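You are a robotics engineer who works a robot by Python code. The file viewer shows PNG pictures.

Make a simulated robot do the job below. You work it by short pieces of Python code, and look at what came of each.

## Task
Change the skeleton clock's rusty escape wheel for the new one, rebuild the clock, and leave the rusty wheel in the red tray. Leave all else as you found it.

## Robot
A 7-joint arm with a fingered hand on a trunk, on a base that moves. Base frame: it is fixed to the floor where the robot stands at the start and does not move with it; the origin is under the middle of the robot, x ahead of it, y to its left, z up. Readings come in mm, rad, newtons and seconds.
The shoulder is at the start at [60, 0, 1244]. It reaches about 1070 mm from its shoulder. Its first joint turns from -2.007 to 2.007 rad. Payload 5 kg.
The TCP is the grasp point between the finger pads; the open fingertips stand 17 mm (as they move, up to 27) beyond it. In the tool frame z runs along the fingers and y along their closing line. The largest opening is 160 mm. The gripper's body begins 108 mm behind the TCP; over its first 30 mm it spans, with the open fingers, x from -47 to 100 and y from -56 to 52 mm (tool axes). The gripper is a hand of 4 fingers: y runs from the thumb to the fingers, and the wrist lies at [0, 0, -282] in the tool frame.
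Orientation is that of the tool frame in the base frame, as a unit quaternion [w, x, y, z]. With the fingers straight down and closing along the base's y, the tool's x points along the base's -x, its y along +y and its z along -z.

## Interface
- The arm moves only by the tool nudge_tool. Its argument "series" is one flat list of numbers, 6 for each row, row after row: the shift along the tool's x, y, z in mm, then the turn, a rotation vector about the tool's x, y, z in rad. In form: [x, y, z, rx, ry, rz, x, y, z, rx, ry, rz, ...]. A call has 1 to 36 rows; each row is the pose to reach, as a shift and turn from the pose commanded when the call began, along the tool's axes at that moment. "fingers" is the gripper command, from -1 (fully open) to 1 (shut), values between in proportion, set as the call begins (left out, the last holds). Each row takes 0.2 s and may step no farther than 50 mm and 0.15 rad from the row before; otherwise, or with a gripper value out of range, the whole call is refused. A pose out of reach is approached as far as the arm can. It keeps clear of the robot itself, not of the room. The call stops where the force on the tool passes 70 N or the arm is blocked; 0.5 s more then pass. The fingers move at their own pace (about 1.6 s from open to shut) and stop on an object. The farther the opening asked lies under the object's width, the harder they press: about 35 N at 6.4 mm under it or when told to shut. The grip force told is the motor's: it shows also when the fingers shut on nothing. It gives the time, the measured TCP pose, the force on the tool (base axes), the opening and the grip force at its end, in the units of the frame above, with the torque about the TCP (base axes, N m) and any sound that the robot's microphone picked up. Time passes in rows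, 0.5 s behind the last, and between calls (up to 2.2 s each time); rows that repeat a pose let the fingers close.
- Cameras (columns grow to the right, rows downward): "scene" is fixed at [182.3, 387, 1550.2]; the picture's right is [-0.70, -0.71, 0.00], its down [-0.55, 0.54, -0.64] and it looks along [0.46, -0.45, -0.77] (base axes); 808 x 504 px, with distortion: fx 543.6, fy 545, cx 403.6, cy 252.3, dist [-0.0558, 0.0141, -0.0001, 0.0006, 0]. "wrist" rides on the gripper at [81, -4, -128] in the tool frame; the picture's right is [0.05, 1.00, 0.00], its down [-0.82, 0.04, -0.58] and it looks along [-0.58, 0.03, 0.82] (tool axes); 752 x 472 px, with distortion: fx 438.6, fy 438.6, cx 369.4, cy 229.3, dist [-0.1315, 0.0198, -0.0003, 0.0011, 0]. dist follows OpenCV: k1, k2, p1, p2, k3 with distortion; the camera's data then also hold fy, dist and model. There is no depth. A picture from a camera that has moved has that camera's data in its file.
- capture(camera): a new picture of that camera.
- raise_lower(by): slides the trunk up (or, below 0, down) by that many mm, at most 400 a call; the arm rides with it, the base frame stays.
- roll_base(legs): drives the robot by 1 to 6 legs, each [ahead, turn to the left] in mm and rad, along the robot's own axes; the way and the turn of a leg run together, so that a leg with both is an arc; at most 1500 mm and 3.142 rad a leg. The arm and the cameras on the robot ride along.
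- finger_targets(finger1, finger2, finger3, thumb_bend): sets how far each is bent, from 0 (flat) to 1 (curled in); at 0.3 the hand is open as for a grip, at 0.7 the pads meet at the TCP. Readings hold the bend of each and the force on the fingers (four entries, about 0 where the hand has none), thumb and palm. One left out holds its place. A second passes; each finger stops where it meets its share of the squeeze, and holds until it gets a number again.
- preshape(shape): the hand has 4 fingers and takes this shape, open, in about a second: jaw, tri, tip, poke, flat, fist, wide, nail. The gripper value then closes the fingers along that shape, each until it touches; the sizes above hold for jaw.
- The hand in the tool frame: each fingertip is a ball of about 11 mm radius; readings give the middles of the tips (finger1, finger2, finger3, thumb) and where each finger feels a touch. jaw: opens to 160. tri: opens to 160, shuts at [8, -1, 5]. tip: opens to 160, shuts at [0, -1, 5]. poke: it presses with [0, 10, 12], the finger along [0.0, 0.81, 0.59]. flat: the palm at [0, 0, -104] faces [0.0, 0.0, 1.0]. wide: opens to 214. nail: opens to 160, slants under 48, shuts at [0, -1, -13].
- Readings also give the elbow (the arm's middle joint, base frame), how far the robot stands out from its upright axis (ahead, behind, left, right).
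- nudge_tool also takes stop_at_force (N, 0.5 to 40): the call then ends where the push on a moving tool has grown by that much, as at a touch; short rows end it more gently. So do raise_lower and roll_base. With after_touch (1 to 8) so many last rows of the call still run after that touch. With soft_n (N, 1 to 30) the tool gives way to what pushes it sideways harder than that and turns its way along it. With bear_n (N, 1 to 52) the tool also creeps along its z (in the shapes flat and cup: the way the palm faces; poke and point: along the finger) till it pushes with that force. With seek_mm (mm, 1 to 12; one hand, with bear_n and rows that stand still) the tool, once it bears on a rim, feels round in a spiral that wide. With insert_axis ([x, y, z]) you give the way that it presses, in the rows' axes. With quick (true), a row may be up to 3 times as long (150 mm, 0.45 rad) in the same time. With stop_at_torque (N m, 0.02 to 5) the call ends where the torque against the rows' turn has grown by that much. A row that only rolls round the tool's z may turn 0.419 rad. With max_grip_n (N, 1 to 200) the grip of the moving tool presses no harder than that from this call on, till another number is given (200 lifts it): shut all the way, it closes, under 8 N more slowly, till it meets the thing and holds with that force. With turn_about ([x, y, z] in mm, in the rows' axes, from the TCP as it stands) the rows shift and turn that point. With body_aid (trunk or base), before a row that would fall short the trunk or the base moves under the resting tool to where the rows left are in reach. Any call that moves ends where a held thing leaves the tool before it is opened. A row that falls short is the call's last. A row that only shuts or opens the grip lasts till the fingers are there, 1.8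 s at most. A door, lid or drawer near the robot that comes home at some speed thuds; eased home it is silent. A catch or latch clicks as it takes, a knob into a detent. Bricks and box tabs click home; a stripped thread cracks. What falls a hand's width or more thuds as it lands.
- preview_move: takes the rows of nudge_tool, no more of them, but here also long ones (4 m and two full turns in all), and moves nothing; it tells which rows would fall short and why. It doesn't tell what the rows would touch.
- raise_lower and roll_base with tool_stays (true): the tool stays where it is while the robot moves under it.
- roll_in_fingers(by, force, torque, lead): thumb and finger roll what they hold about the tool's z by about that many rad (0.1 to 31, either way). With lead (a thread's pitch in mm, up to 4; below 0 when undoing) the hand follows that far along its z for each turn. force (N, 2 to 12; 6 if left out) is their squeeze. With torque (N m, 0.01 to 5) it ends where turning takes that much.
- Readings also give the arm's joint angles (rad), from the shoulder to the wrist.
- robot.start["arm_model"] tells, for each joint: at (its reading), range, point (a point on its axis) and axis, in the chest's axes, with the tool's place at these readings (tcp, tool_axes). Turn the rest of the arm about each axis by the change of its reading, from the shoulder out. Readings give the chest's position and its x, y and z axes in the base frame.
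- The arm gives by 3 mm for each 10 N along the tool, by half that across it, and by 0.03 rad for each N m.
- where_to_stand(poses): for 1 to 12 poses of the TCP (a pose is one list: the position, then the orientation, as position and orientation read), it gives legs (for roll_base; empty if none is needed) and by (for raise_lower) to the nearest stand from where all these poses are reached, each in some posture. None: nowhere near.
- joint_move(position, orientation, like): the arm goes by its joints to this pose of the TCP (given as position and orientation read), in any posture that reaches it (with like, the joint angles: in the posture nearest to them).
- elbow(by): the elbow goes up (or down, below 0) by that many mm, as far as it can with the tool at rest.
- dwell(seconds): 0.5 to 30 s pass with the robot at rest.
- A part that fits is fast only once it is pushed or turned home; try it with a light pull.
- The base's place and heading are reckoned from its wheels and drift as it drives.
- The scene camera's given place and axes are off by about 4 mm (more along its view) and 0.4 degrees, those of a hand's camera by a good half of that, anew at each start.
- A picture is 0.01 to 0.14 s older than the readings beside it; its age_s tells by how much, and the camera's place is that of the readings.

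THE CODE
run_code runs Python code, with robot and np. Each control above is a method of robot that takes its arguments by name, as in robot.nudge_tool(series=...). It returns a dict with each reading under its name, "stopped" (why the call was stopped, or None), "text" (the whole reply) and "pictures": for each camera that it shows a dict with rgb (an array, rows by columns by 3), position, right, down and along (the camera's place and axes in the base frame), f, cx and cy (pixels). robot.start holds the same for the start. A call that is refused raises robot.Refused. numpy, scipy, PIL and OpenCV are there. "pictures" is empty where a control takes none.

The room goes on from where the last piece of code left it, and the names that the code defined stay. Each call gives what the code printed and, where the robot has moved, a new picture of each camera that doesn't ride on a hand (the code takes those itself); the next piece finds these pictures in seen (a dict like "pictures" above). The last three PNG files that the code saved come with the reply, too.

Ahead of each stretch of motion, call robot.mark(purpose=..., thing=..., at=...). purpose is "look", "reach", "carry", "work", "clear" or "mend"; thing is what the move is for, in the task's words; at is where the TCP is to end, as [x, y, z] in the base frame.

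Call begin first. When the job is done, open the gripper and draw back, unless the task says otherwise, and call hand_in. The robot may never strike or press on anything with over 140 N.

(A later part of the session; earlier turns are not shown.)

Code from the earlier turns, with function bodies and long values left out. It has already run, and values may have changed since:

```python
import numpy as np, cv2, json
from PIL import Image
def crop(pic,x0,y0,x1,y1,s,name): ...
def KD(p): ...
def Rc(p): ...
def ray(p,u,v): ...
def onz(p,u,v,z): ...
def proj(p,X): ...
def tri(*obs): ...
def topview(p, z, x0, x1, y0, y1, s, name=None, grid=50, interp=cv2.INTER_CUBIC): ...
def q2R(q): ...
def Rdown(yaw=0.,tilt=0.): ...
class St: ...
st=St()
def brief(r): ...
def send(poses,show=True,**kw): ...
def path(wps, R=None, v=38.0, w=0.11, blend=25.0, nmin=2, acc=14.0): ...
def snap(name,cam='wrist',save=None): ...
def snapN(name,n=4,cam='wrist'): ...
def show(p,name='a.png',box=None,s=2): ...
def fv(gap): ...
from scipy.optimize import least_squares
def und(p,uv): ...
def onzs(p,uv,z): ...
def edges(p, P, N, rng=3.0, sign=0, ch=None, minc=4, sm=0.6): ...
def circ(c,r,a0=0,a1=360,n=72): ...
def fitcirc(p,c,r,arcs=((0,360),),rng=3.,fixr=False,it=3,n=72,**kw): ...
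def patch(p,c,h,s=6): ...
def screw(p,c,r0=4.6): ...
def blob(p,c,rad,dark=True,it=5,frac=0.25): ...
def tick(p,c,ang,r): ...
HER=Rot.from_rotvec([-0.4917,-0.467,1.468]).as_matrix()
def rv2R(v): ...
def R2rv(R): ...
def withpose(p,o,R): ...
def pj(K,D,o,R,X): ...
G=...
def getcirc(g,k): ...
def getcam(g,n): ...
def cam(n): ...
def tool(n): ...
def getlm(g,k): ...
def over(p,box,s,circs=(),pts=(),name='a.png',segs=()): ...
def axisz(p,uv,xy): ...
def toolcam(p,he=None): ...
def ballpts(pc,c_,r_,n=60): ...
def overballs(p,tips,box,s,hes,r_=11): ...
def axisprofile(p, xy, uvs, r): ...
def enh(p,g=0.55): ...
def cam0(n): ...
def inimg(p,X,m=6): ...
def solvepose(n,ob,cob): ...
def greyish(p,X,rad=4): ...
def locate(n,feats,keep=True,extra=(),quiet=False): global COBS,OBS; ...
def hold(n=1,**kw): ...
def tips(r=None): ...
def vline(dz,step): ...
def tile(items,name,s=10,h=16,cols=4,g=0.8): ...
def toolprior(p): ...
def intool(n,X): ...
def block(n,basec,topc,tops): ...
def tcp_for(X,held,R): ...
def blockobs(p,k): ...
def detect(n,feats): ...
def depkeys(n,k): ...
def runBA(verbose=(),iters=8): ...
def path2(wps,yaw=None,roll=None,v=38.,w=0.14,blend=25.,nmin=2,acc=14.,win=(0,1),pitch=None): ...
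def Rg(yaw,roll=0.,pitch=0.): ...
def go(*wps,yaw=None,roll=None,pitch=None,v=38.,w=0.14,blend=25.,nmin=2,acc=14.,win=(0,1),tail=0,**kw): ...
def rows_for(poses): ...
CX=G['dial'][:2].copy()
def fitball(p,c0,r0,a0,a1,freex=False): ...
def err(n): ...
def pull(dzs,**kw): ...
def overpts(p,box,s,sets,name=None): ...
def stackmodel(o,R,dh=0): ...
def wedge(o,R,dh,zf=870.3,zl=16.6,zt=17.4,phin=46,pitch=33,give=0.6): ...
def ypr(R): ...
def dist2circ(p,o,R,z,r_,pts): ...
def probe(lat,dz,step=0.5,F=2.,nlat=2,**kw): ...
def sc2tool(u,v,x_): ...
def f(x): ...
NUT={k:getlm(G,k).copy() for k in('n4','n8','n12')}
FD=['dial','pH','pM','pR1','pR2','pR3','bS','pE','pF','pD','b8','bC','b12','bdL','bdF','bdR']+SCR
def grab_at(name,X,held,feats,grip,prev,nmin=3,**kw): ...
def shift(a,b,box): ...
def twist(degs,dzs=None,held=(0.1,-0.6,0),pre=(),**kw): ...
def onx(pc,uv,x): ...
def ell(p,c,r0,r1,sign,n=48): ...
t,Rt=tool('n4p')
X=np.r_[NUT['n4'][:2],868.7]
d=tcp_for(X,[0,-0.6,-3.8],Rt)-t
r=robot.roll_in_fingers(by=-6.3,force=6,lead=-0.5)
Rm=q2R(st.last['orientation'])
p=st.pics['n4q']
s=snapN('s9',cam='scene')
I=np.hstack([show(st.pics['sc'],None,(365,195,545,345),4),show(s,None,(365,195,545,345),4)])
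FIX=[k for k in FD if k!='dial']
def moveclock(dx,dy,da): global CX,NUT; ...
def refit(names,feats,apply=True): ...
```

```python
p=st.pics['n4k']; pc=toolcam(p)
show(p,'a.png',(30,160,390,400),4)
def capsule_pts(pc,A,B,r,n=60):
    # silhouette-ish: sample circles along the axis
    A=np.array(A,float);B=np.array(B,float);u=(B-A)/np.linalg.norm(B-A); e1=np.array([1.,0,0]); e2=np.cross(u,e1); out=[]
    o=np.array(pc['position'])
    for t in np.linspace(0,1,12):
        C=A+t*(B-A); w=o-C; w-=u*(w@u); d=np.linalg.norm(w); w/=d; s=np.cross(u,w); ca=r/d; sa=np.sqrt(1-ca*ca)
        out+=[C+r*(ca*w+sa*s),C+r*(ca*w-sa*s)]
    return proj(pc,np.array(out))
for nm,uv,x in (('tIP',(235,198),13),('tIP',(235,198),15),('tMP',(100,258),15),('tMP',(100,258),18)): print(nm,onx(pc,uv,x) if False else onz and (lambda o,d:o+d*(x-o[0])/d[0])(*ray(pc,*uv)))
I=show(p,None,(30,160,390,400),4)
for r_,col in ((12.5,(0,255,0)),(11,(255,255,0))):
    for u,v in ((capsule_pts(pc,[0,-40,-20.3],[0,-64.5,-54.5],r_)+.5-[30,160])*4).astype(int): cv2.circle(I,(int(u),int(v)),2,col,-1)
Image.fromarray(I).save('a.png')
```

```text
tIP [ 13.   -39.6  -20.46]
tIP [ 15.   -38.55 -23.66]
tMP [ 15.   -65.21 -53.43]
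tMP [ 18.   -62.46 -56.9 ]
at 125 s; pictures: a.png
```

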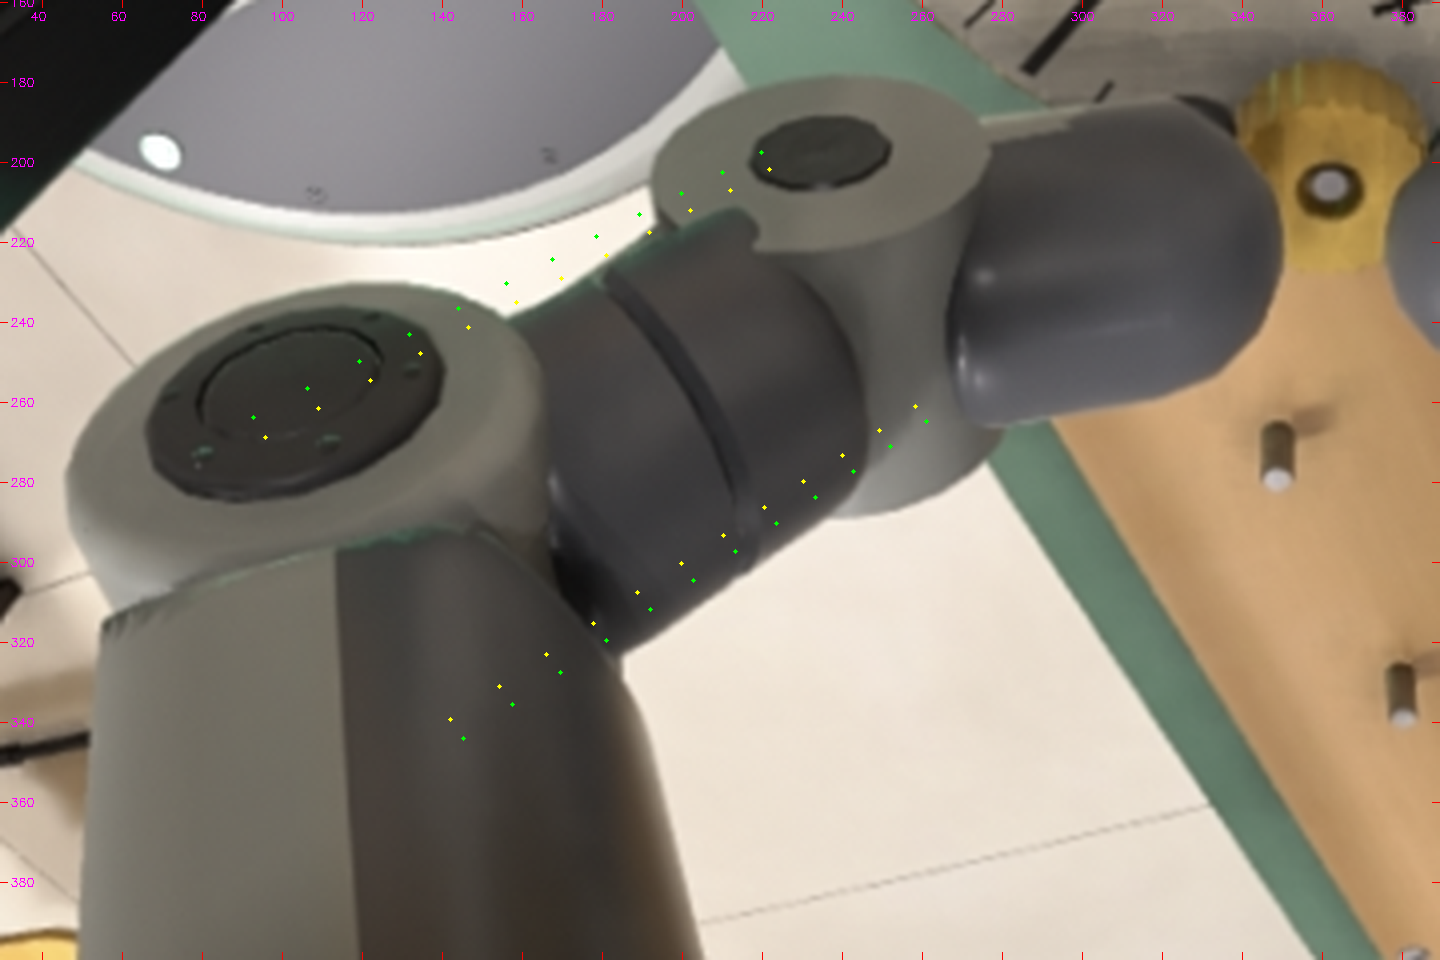

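```python
def ramp(total,rate,acc=None):
    acc=acc or rate/2.5; n=int(np.ceil(abs(total)/rate))
    while True:
        v=np.array([min(rate,acc*(k+1),acc*(n-k)) for k in range(n)])
        if v.sum()>=abs(total): break
        n+=1
    return np.cumsum(v)/v.sum()*total
def spin(deg,dz=0.,piv=(0,-0.65,0),rate=20.,zpre=0.,zpost=(),shift=(0,0),**kw):
    # level tool only; deg>0 anticlockwise from above; dz = rise over the turn
    A=ramp(deg,rate); rows=[]; sh=st.R.T@np.r_[shift,0.]
    for k,a in enumerate(A):
        f=a/deg; rows+=[sh[0]*f,sh[1]*f,-(zpre*min(1,(k+1)/2)+dz*f),0,0,-np.radians(a)]
    for z in zpost: rows+=[sh[0],sh[1],-(zpre+dz+z),0,0,-np.radians(deg)]
    r=robot.nudge_tool(series=[float(x) for x in rows],turn_about=[float(x) for x in piv],**kw); st.last=r
    zt=zpre+dz+(zpost[-1] if len(zpost) else 0)
    if r['stopped']:
        y=ypr(q2R(r['orientation']))[0]; m=re.search(r'row (\d+)',r['stopped']); k=min(int(m.group(1))-1,len(A)-1) if m else len(A)-1
        est=st.yaw+A[max(k-1,0)]; y=y+360*np.round((est-y)/360); f=(y-st.yaw)/deg; deg=y-st.yaw; zt=zpre+dz*f; shift=np.array(shift)*f
    C=st.p+st.R@np.array(piv,float); st.yaw+=deg; st.R=Rg(st.yaw,st.roll,st.pitch); st.p=C-st.R@np.array(piv,float)+np.r_[shift,zt]
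    st.log.append((st.p.copy(),st.R.copy(),{k:v for k,v in r.items() if k!='pictures'})); brief(r); return r
import re
robot.mark(purpose='mend',thing="the dial's nut at 4 o'clock",at=[float(NUT['n4'][0]),float(NUT['n4'][1]),865.2])
e=err('n4q'); R1=Rg(-88,0,0); tg=tcp_for(np.r_[NUT['n4'][:2],872.],[0,-0.65,0],R1)-e*[1,1,0]
go(st.p+[0,0,3],tg,yaw=-88,roll=0,pitch=0,nmin=3,fingers=fv(15))
r=spin(-240,dz=-1.0,rate=22); print(r['joint angles'])
p=snapN('n4r',n=8); locate('n4r',FD,keep=False); X=np.r_[NUT['n4'][:2],868.7]; print(intool('n4r',X))
show(p,'b.png',(280,140,460,280),6); show(p,'a.png',None,1.6)
```

```text
t 126.2 stop None | pos [493.7, -74.8, 871.0] cmd [493.08 -77.19 872.  ] d [ 0.62  2.39 -1.  ] drot [-3.  8. -4.] | F [0.9, -0.2, 0.9] T [0.0, 0.01, 0.0] gap 13.9 gf 0.0 ff [0.0, 0.0, 0.0, 0.0, 0.0, 0.1]
    joints allow a turn about the tool's z of: [4.538, -3.491]
t 129.3 stop None | pos [492.7, -74.9, 869.9] cmd [492.09 -76.66 871.  ] d [ 0.61  1.76 -1.1 ] drot [-3.  3. -7.] | F [0.2, -0.5, -0.5] T [-0.01, -0.01, 0.02] gap 14.8 gf 0.1 ff [0.0, 0.0, 0.0, 0.0, 0.0, 0.0]
    joints allow a turn about the tool's z of: [0.349, -6.283]
[-0.66, 1.059, -0.965, 2.126, 1.1, 0.958, 2.691]
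n4r tool [492.27 -75.25 871.08] -cmd [0.18 1.41 0.08] rot [-3.6   4.15 -7.67] sd [0.05 0.05 0.08] | used {'t1': 0.2, 't5': 0.3, 't9': 0.3, 't10': 0.3, 't11': 0.3, 'pH': 0.9, 'pM': 0.6, 'pF': 0.5, 'sBFL': 0.3, 'sLFR': 0.7, 'bS': 0.3, 'b8': 0.1, 'bC': 0.2, 'b12': 0.2, 'bdF': 0.3, 'dial_i': 0.3, 'dial_o': 0.3} bad ['sLBR']
[ 0.77 -1.37  2.38]
at 129 s; pictures: scene, b.png, a.png
```

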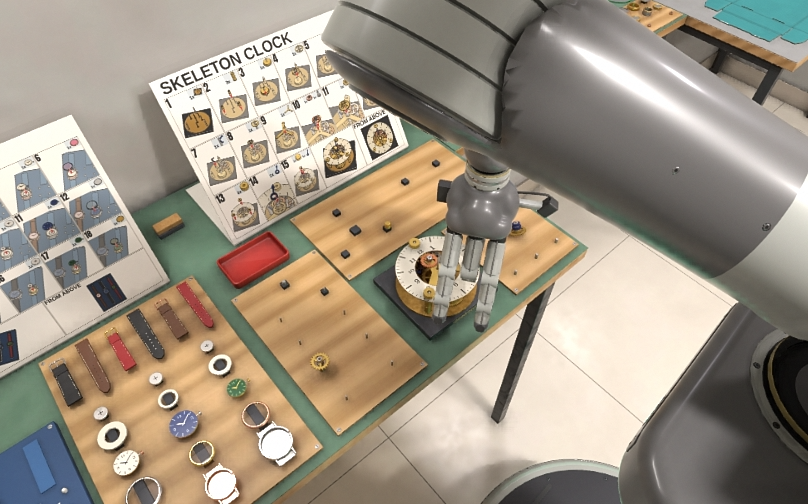

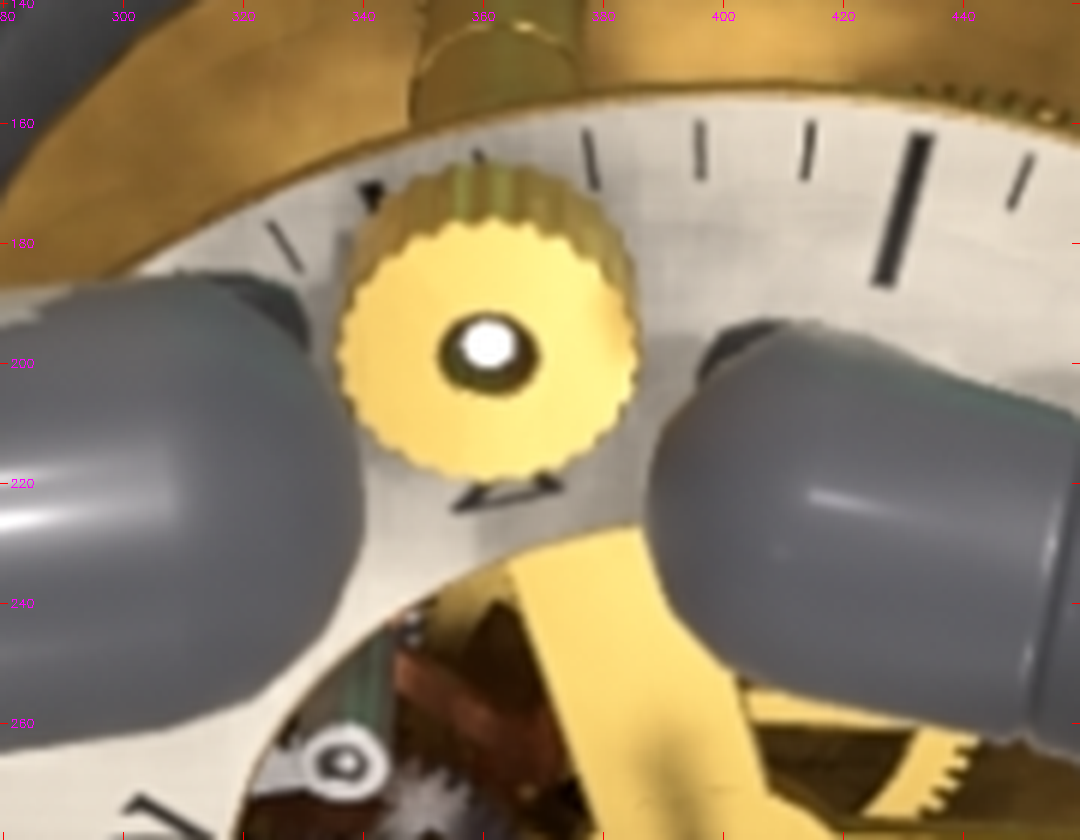

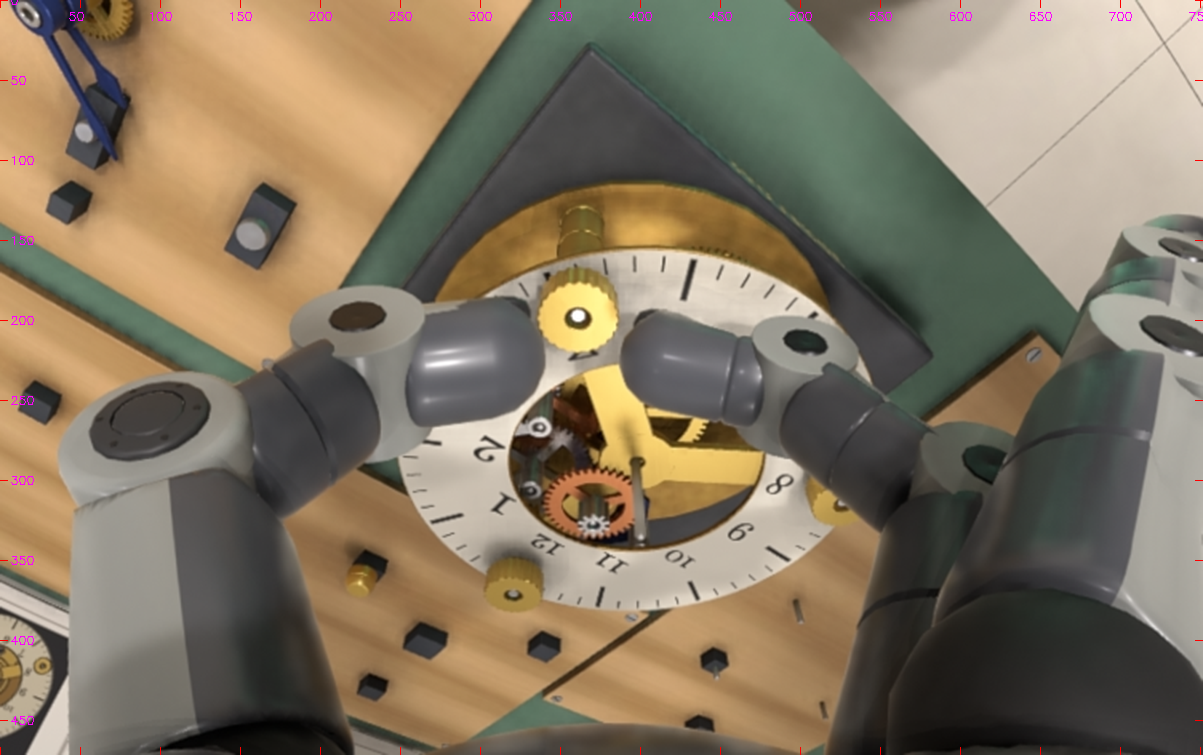

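```python
def ringdiff(n,X):
    p=st.pics[n]; c=proj(cam(n),X); a=ell(p,c,6.0,10.5,1); a=ell(p,a[0],6.0,10.3,1); b=ell(p,(a[0][0],a[0][1]-1.6),2.3,5.8,-1)
    za=axisz(cam(n),a[0],X[:2]); zb=axisz(cam(n),b[0],X[:2]); print('ring',a[0],a[1],'stud',b[0],b[1],'z ring %.2f stud %.2f diff %.2f'%(za[0],zb[0],za[0]-zb[0])); return a[0]
ringdiff('n4r',X)
def moverel(prev,X,held,zbias=0.,nmin=2,**kw):
    t,Rt=tool(prev); d=tcp_for(X,held,Rt)-t; d[2]+=zbias; return go(st.p+d,nmin=nmin,**kw)
moverel('n4r',X,[0,-0.65,-3.55],zbias=-0.4,nmin=3)
robot.mark(purpose='work',thing="the dial's nut at 4 o'clock",at=[float(NUT['n4'][0]),float(NUT['n4'][1]),865.2])
r=hold(4,fingers=1,max_grip_n=22); print(r['fingertips'])
p=snapN('n4s',n=4); locate('n4s',FD,keep=False); print(intool('n4s',X))
show(p,'b.png',(280,140,460,280),6)
```

```text
ring [360.97 198.65] [14.4  17.61] stud [360.95 196.93] [7.24 7.84] z ring 869.02 stud 867.82 diff 1.19
t 130.4 stop None | pos [491.6, -75.6, 864.3] cmd [491.78 -77.7  864.67] d [-0.18  2.1  -0.37] drot [-3.  3. -1.] | F [-0.1, -0.1, -0.7] T [-0.01, -0.02, 0.02] gap 14.8 gf 0.1 ff [0.0, 0.0, 0.0, 0.1, 0.0, 0.0]
    joints allow a turn about the tool's z of: [0.349, -6.283]
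t 131.9 stop None | pos [491.5, -75.5, 864.8] cmd [491.78 -77.7  864.67] d [-0.28  2.2   0.13] drot [-4.  1. -1.] | F [-0.4, 0.7, 2.0] T [-0.01, -0.01, 0.01] gap 9.9 gf 5.1 ff [0.1, 4.6, 0.0, 0.0, 4.3, 0.0]
    mean force: [0.08, 0.26, 1.17] / touch: [-, [2.1, 8.2, -3.5], -, [-1.4, -8.5, -4.2]] / joints allow a turn about the tool's z of: [0.349, -6.283]
[[30.1, 120.2, -10.1], [-0.2, 16.2, -11.8], [-29.2, 116.6, -8.2], [-0.8, -18.0, -13.9]]
n4s tool [492.09 -76.44 865.21] -cmd [0.3  1.26 0.54] rot [-3.86  3.99 -2.66] sd [0.05 0.05 0.08] | used {'t1': 0.2, 't5': 0.3, 't9': 0.6, 't10': 0.1, 't11': 0.3, 'pH': 0.8, 'pM': 0.6, 'pF': 0.5, 'sLFR': 0.7, 'bS': 0.3, 'b8': 0.1, 'bC': 0.2, 'b12': 0.1, 'bdF': 0.2, 'dial_i': 0.3, 'dial_o': 0.3} bad ['sBFL', 'sLBR']
[ 0.02 -0.46 -3.49]
at 132 s; pictures: scene, b.png
```

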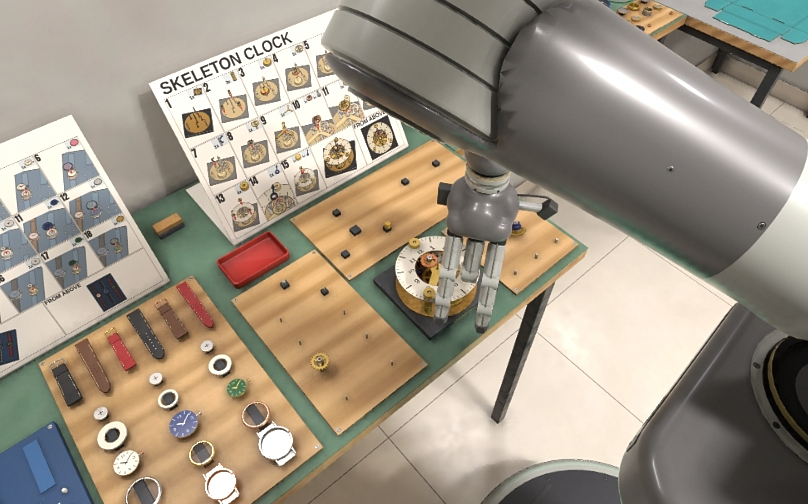

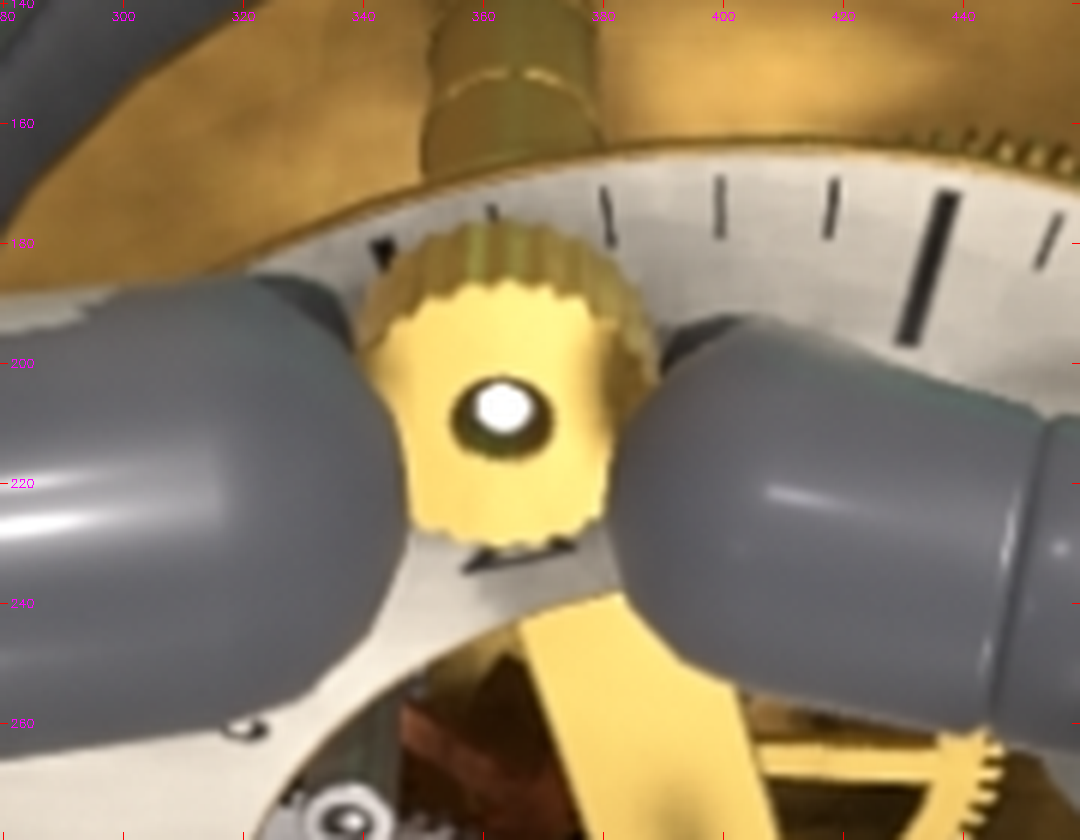

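```python
r=pull([0.9,1.7,1.9,1.9,1.9,1.9],fingers=1,max_grip_n=20); print(r['fingertips'])
p=snapN('n4t',n=4); locate('n4t',FD,keep=False); print(intool('n4t',X))
show(p,'b.png',(280,140,460,280),6)
```

```text
t 133.6 stop None | pos [491.2, -75.2, 866.0] cmd [491.78 -77.7  866.57] d [-0.58  2.5  -0.57] drot [-4.  1. -1.] | F [-0.1, 0.2, -1.1] T [0.01, -0.01, -0.02] gap 8.8 gf 13.1 ff [0.1, 9.3, 0.0, 0.0, 8.6, 0.0]
    mean force: [-0.89, 0.25, -1.38] / touch: [-, [2.5, 10.2, -1.7], -, [-0.7, -8.8, -1.9]] / joints allow a turn about the tool's z of: [0.349, -6.283]
[[30.7, 109.7, -2.4], [0.4, 15.9, -11.5], [-29.7, 115.9, -7.2], [-0.3, -17.7, -12.7]]
n4t tool [492.2 -76.5 865.9] -cmd [ 0.42  1.21 -0.67] rot [-3.83  4.5  -2.8 ] sd [0.05 0.05 0.07] | used {'t1': 0.2, 't5': 0.4, 't9': 0.4, 't10': 0.0, 't11': 0.3, 'pH': 0.8, 'pM': 0.6, 'pF': 0.3, 'sLBR': 1.0, 'sLFR': 0.7, 'bS': 0.3, 'b8': 0.1, 'bC': 0.2, 'b12': 0.2, 'bdF': 0.2, 'dial_i': 0.3, 'dial_o': 0.3} bad ['sBFL']
[ 0.09 -0.35 -2.8 ]
at 134 s; pictures: scene, b.png
```

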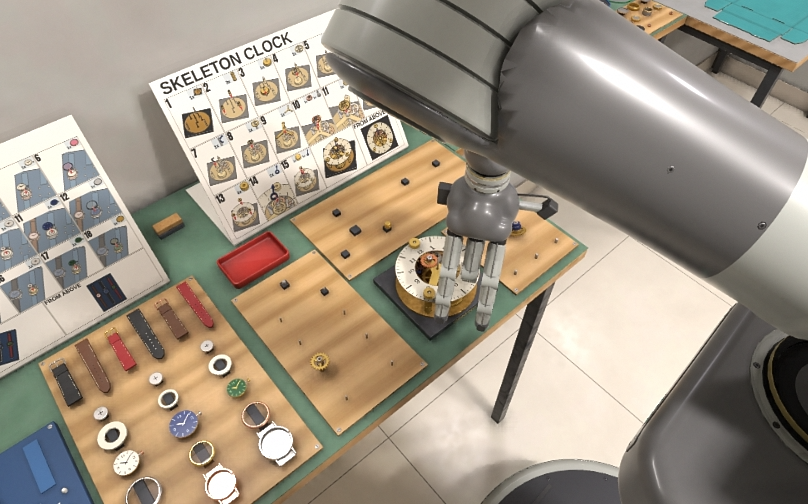

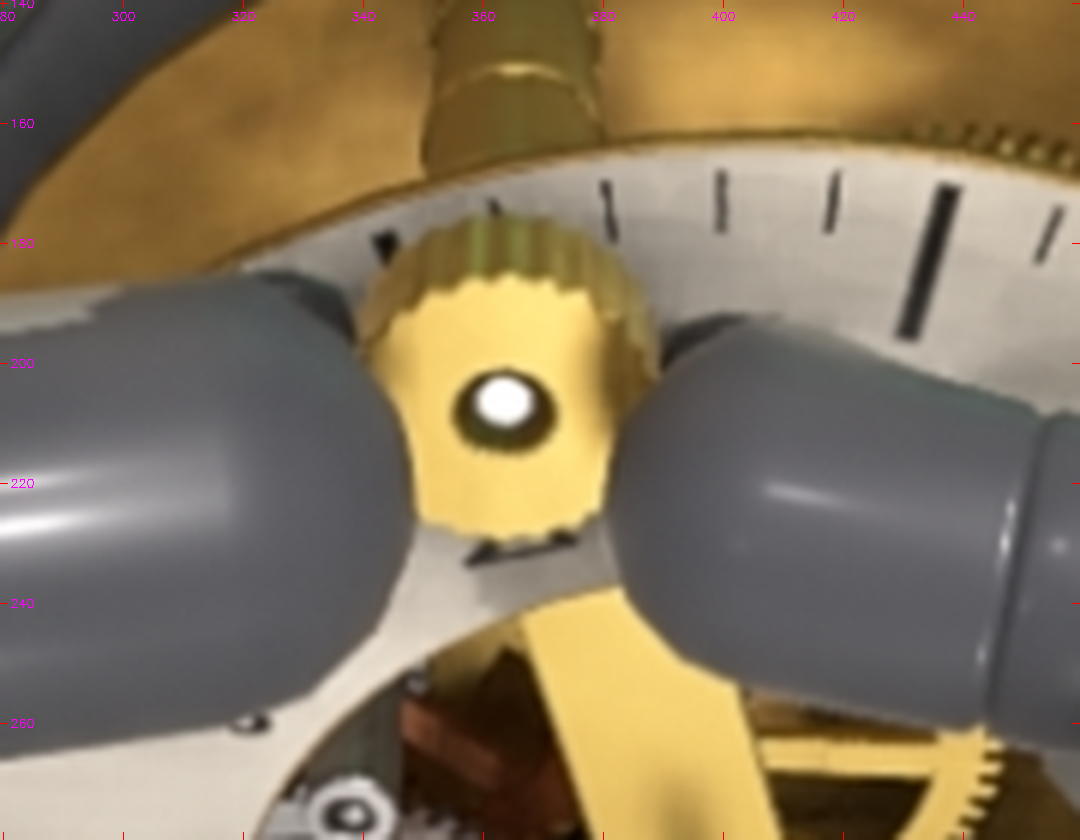

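```python
r=robot.finger_targets(finger1=0.0,finger3=0.0); st.last=r; print(r['finger forces'],r['fingertips'],r['force'])
r=spin(430,dz=0.5,piv=(0.05,-0.45,0),rate=16,zpost=(0.7,1.3),stop_at_torque=0.15); print(r.get('heard'),r['joint angles'])
p=snapN('n4u',n=8); locate('n4u',FD,keep=False); print(intool('n4u',X))
show(p,'b.png',(280,140,460,280),6)
ringdiff('n4u',X+[0,0,.5])
```

```text
[0.1, 11.1, 0.0, 0.0, 10.6, 0.0] [[30.1, 125.5, -15.3], [0.4, 15.9, -11.5], [-29.5, 121.4, -13.6], [-0.3, -17.7, -12.7]] [-1.1, 0.9, -1.1]
Traceback (most recent call last):
  File "code98", line 2, in <module>
    r=spin(430,dz=0.5,piv=(0.05,-0.45,0),rate=16,zpost=(0.7,1.3),stop_at_torque=0.15); print(r.get('heard'),r['joint angles'])
  File "code95", line 14, in spin
    r=robot.nudge_tool(series=[float(x) for x in rows],turn_about=[float(x) for x in piv],**kw); st.last=r
Refused: -7.176233340499312 is not a number from -6.98132 to 6.98132
at 135 s; pictures: scene
```

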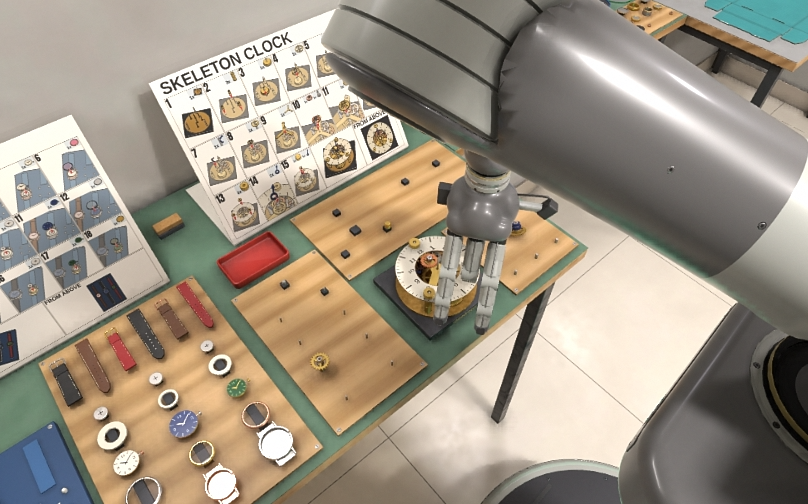

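```python
r=spin(260,dz=0.4,piv=(0.05,-0.45,0),rate=16,zpost=(0.7,),stop_at_torque=0.15); print(r.get('heard'),r['joint angles'])
p=snapN('n4u',n=8); locate('n4u',FD,keep=False); print(intool('n4u',X))
show(p,'b.png',(280,140,460,280),6)
ringdiff('n4u',X+[0,0,.5])
```

```text
t 138.4 stop None | pos [492.8, -77.3, 866.2] cmd [492.41 -77.99 867.67] d [ 0.39  0.69 -1.47] drot [-7.  4.  3.] | F [0.0, 1.7, -3.8] T [0.01, -0.02, -0.02] gap 131.9 gf 11.1 ff [0.1, 10.5, 0.1, 0.0, 11.0, 0.0]
    touch: [-, [2.3, 8.4, -1.7], -, [-0.7, -10.1, -1.6]] / joints allow a turn about the tool's z of: [5.061, -3.142]
None [0.147, 0.714, -0.026, 2.119, -0.058, 0.361, -0.675]
n4u tool [494.71 -78.4  866.28] -cmd [ 2.3  -0.41 -1.4 ] rot [-7.4   3.92  2.32] sd [0.08 0.07 0.12] | used {'dial_i': 0.2, 'dial_o': 0.3} bad ['t1', 't5', 't6', 't10', 't11', 'pH', 'pR1', 'bS']
[ 2.34 -1.64 -2.42]
code84:12: RuntimeWarning: invalid value encountered in scalar divide
  v=map_coordinates(g,[c[1]+rr*d[1],c[0]+rr*d[0]],order=3); dv=np.gradient(v)*sign; w=np.clip(dv-0.5*dv.max(),0,None); k=(rr*w).sum()/w.sum(); pts.append(np.array(c)+k*d)
ring [nan nan] [nan nan] stud [nan nan] [nan nan] z ring nan stud nan diff nan
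at 138 s; pictures: scene, b.png
```

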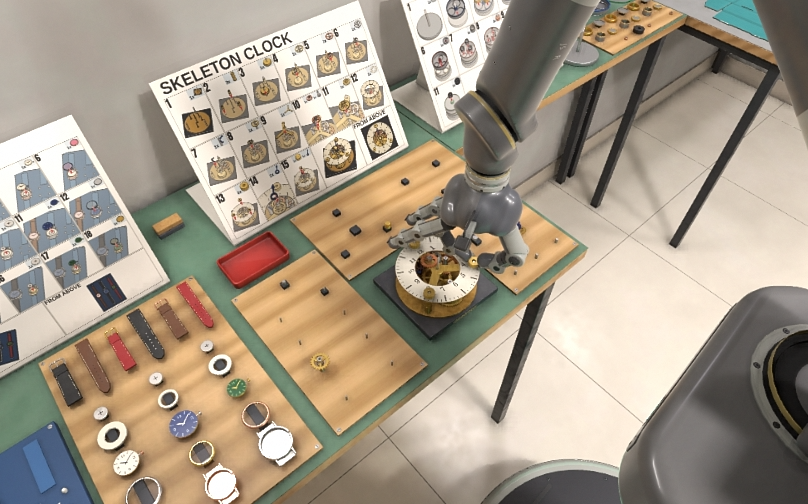

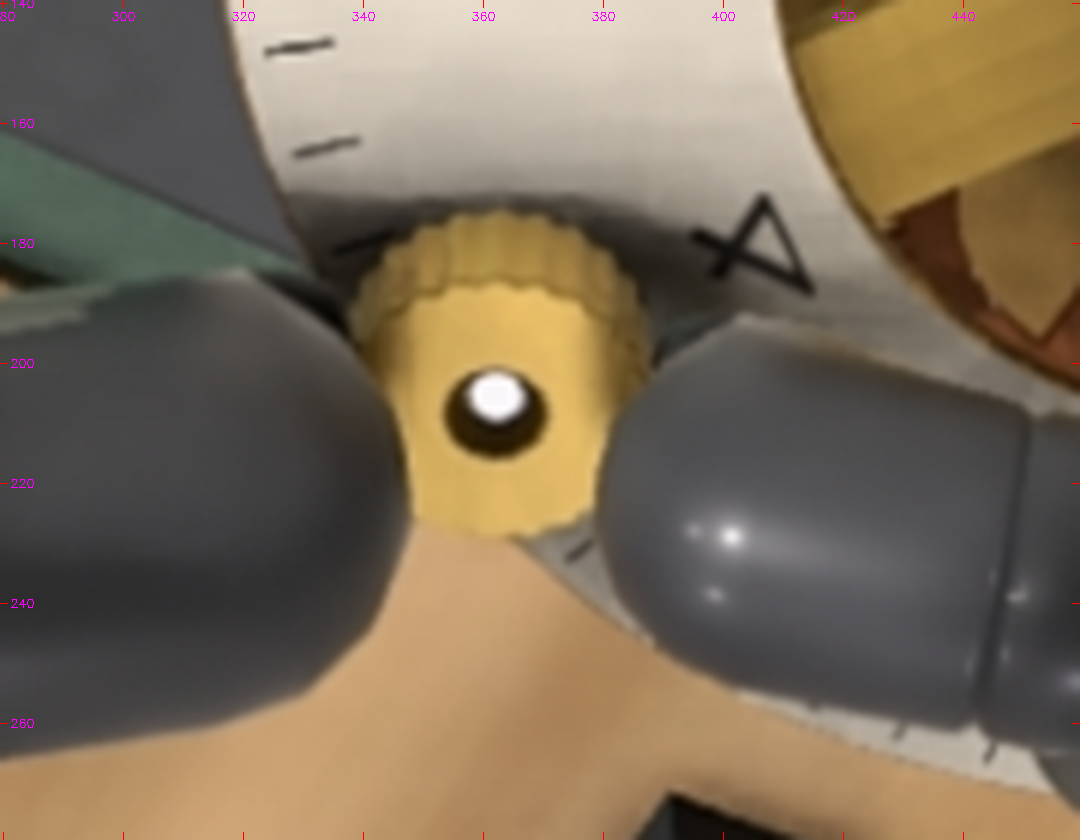

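```python
G['Tn4u']=np.zeros(6)
refit(['n4u'],FD); refit(['n4u'],FD); print(G['dial'],np.degrees(G['dial'][3]),NUT,tool('n4u')[0],err('n4u'))
X=np.r_[NUT['n4'][:2],869.4]; print(intool('n4u',X)); ringdiff('n4u',X)
p=st.pics['n4u']; show(p,'a.png',None,1.6)
s=snapN('s10',cam='scene')
print({k:shift('sc','s10',v) for k,v in {'baseF':(415,318,450,345),'baseL':(368,262,392,295),'dialL':(392,265,415,295)}.items()})
```

```text
clock d [-2.26  1.04 38.73] sd [0.51 0.53 1.92] 
clock d [-0.02 -0.01 -0.93] sd [0.54 0.54 1.82] {('n4u', 't1'): 0.3, ('n4u', 't5'): 0.2, ('n4u', 't6'): 0.2, ('n4u', 't10'): 0.1, ('n4u', 't11'): 0.4, ('n4u', 'pH'): 5.7, ('n4u', 'pR1'): 5.4, ('n4u', 'sRFL'): 5.2, ('n4u', 'sBBR'): 5.6, ('n4u', 'bS'): 8.2}
clock d [-0. -0. -0.] sd [0.53 0.54 1.82] 
clock d [0. 0. 0.] sd [0.53 0.54 1.82] {('n4u', 't1'): 0.3, ('n4u', 't5'): 0.2, ('n4u', 't6'): 0.2, ('n4u', 't10'): 0.1, ('n4u', 't11'): 0.4, ('n4u', 'pH'): 5.7, ('n4u', 'pR1'): 5.4, ('n4u', 'sRFL'): 5.2, ('n4u', 'sBBR'): 5.6, ('n4u', 'bS'): 8.2}
[527.06 -31.15 857.98  -0.05  36.29  67.63  60.53] -2.617309828876194 {'n4': array([491.76, -77.17, 867.79]), 'n8': array([496.1 ,  17.93, 867.79]), 'n12': array([584.93, -33.87, 867.79])} [492.48 -77.39 866.25] [ 0.07  0.6  -1.43]
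[ 0.46 -0.61 -3.15]
ring [362.18 208.48] [15.81 17.84] stud [362.29 205.68] [6.87 8.09] z ring 870.15 stud 868.35 diff 1.80
{'baseF': array([ 0.76, -0.03], dtype=float32), 'baseL': array([-0.43, -0.05], dtype=float32), 'dialL': array([-0.01, -0.07], dtype=float32)}
at 138 s; pictures: a.png
```

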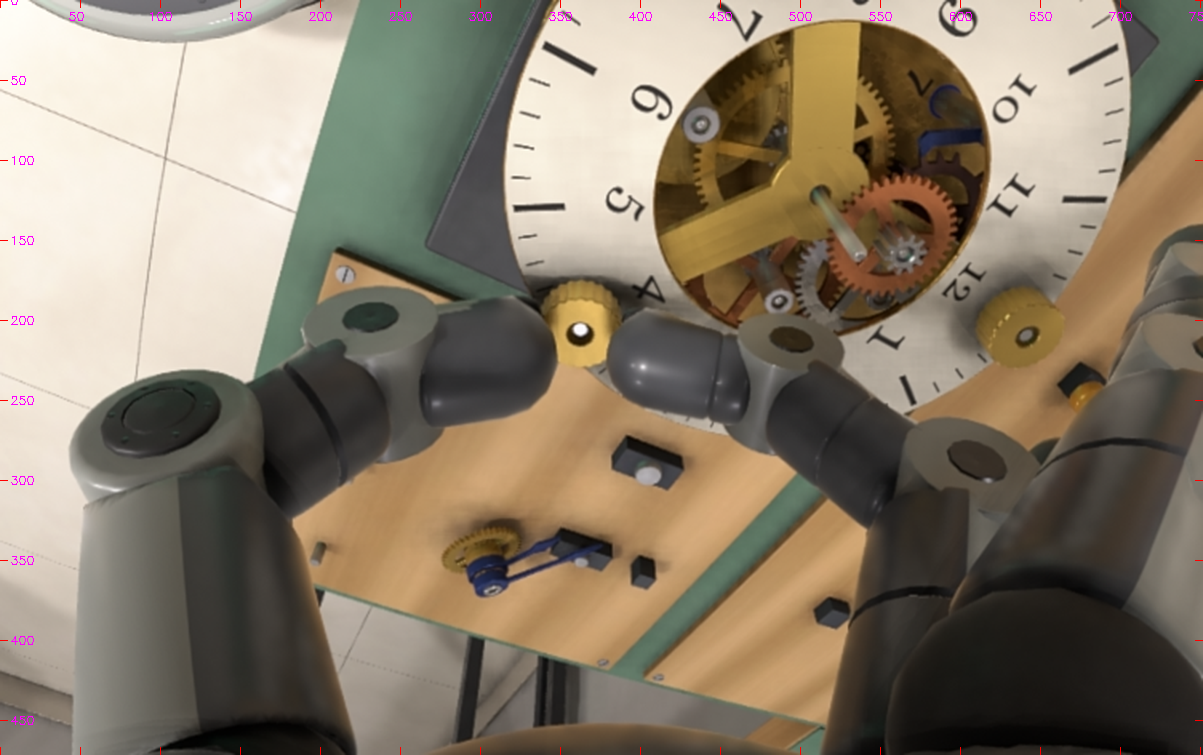

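```python
moveclock(529.34-G['dial'][0],-32.18-G['dial'][1],np.radians(-5.3+0.553)-G['dial'][3]); print(G['dial'],NUT)
p=st.pics['n4u']; print(p['read']['orientation'],ypr(q2R(p['read']['orientation'])),ypr(Rc(p)@HER.T),st.yaw, p['spread'])
print(st.last['text'])
r2=robot.capture(camera='wrist'); print(r2['text'])
G['Tn4u']=np.array([0,0,0,0,0,-38.]); 
I=show(p,None,None,1.6); pc=cam('n4u')
for k in FIX+['t1','t5','t6','t10','t11','n12']:
    uv=proj(pc,getlm(G,k))
    if 0<uv[0]<752 and 0<uv[1]<472: cv2.circle(I,(int((uv[0]+.5)*1.6),int((uv[1]+.5)*1.6)),3,(0,255,0),1)
Image.fromarray(I).save('a.png')
```

```text
[529.34 -32.18 857.98  -0.08  36.29  67.63  60.53] {'n4': array([492.35, -76.86, 867.79]), 'n8': array([500.23,  18.02, 867.79]), 'n12': array([587.07, -37.05, 867.79])}
[0.0, 0.558, 0.83, -0.004] [-67.83  -0.38  -0.26] [-67.78  -0.47  -0.32] -68 (array([0., 0., 0.]), 3.5238290029263433)
t: 138.4
position: [492.8, -77.3, 866.2]
orientation: [0.0, 0.558, 0.83, -0.004]
force: [0.0, 1.7, -3.8]
wrist_torque: [0.01, -0.02, -0.02]
finger_gap: 131.9
grasp_force: 11.1
shape: fingers
bend: [0.0, 0.73, 0.03, 0.59]
finger forces: [0.1, 10.5, 0.1, 0.0, 11.0, 0.0]
fingertips: [[30.1, 125.5, -15.3], [0.4, 15.9, -11.5], [-30.3, 123.7, -13.0], [-0.3, -17.7, -12.7]]
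touch: [-, [2.3, 8.4, -1.7], -, [-0.7, -10.1, -1.6]]
joint angles: [0.147, 0.714, -0.026, 2.119, -0.058, 0.361, -0.675]
elbow: [340.3, -45.0, 1511.6]
joints allow a turn about the tool's z of: [5.061, -3.142]
trunk travel left (down, up): [-853.0, 137.0]
robot x, y, heading: [-3.9, -0.0, -0.003]
stands out: [635.0, 302.0, 345.0, 345.0]
chest position: [0.5, 0.1, 1243.2]
chest axes: [[1.0, 0.0001, -0.0002], [-0.0001, 1.0, 0.0], [0.0002, 0.0, 1.0]]
taken
at 138 s; pictures: a.png
```

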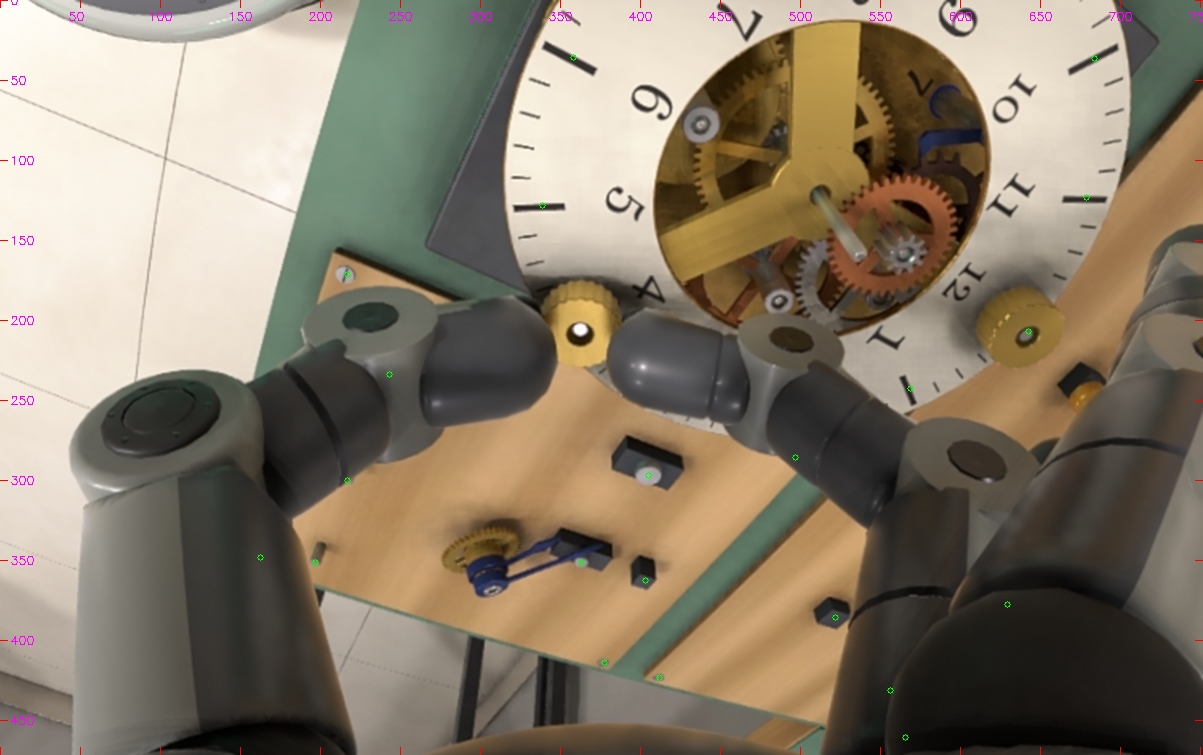

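```python
r=spin(172,dz=0.35,piv=(0.1,-0.55,0),rate=16,zpre=-0.5,zpost=(0.6,0.9,0.9),stop_at_torque=0.15); print(r.get('heard'),r['joint angles'])
p=snapN('n4v',n=8); locate('n4v',FD,keep=False); X=np.r_[NUT['n4'][:2],869.8]; print(intool('n4v',X))
show(p,'b.png',(280,140,460,280),6)
ringdiff('n4v',X)
```

```text
t 141.7 stop None | pos [491.3, -76.8, 866.4] cmd [491.31 -78.14 868.42] d [-0.01  1.34 -2.02] drot [-5.  4.  2.] | F [-0.7, 0.9, -2.7] T [0.04, -0.01, 0.01] gap 131.9 gf 11.1 ff [0.0, 11.1, 0.0, 0.0, 10.6, 0.0]
    touch: [-, [1.6, 8.0, -2.5], -, [-0.5, -10.3, -0.8]] / joints allow a turn about the tool's z of: [6.283, -0.175]
None [0.646, 0.799, 0.532, 2.124, -1.077, 0.55, -2.906]
n4v tool [491.37 -77.02 867.13] -cmd [ 0.06  1.12 -1.29] rot [-4.55  3.67  6.16] sd [0.05 0.04 0.08] | used {'t1': 0.0, 't2': 0.2, 't3': 0.7, 't6': 0.2, 't7': 0.1, 't9': 0.1, 'pR3': 0.4, 'sRFL': 0.0, 'sLFR': 0.8, 'dial_i': 0.3, 'dial_o': 0.2} bad ['t11', 'pD']
[ 0.1  -0.98 -2.67]
ring [363.12 207.76] [14.   17.59] stud [363.46 205.69] [ 4.99 10.24] z ring 870.01 stud 868.66 diff 1.36
at 142 s; pictures: scene, b.png
```

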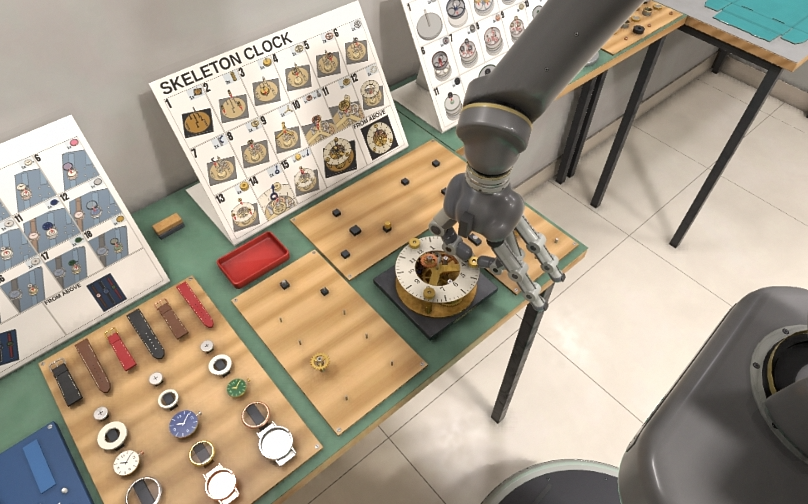

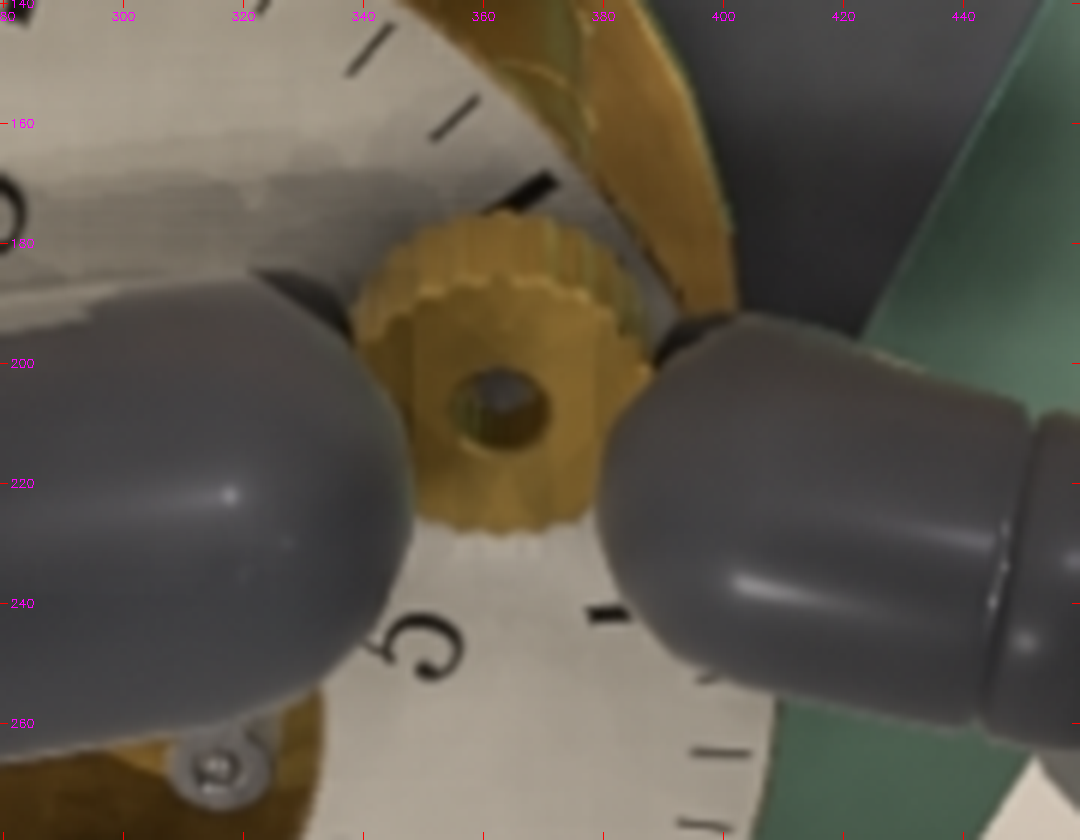

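```python
def windback(deg,name,lift=2.0,dz=0.,gap=13.5,relax=0.):
    # open, swing the wrist back over the nut, end a little above the gripping height
    A=ramp(deg,23.,9.); piv=(0,-0.65,0); rows=[0,0,0,0,0,0]; n=len(A)
    for k,a in enumerate(A):
        z=relax+lift*min(1,(k+1)/3)-(lift-dz)*np.clip((k-(n-5))/4,0,1); rows+=[0,0,-z,0,0,-np.radians(a)]
    r=robot.nudge_tool(series=[float(x) for x in rows],turn_about=list(map(float,piv)),fingers=fv(gap)); st.last=r
    C=st.p+st.R@np.array(piv,float); st.yaw+=deg; st.R=Rg(st.yaw,st.roll,st.pitch); st.p=C-st.R@np.array(piv,float)+[0,0,relax+dz]
    st.log.append((st.p.copy(),st.R.copy(),{k:v for k,v in r.items() if k!='pictures'})); brief(r)
    snapN(name,n=6); locate(name,FD,keep=False,quiet=True); print(name,'err',err(name)); return r
def nuttop(name,xy,z):
    c=proj(cam(name),np.r_[xy,z]); a=ell(st.pics[name],c,6.0,10.5,1); a=ell(st.pics[name],a[0],6.0,10.3,1)
    # fit the outer top rim for the lateral place, the bore ring for height
    zz=axisz(cam(name),a[0],xy); print('bore ring',a[0],a[1],'z %.2f off %.2f'%zz[:2]); return zz[0]-0.4
def pinch(prev,name,X,top=-3.1,grip=16,nrows=5):
    t,Rt=tool(prev); d=tcp_for(X,[0,-0.6,top],Rt)-t; d[2]-=0.3*(d[2]<-0.3); print('d',d)
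    P=st.p+d; r=send([(P,st.R)]*nrows,fingers=1,max_grip_n=grip); print(r['fingertips'])
    snapN(name); locate(name,FD,keep=False,quiet=True); print('in tool',intool(name,X)); return r
r=windback(-400,'n4w',lift=3,dz=1.5,relax=-1.2)
zt=nuttop('n4w',NUT['n4'][:2],870.); X=np.r_[NUT['n4'][:2],zt]; print(X,intool('n4w',X))
show(st.pics['n4w'],'b.png',(280,140,460,280),6)
```

```text
t 146.8 stop None | pos [491.6, -77.0, 869.1] cmd [491.36 -77.7  868.72] d [0.24 0.7  0.38] drot [-2.  3. -4.] | F [0.0, -1.0, -0.3] T [0.0, 0.01, -0.04] gap 12.6 gf 0.1 ff [0.0, 0.0, 0.0, 0.0, 0.0, 0.0]
    joints allow a turn about the tool's z of: [1.047, -6.283]
n4w err [0.27 1.22 0.3 ]
bore ring [362.92 204.97] [15.38 17.61] z 869.96 off 0.17
[492.35 -76.86 869.56] [ 0.03 -0.82 -0.55]
at 147 s; pictures: scene, b.png
```

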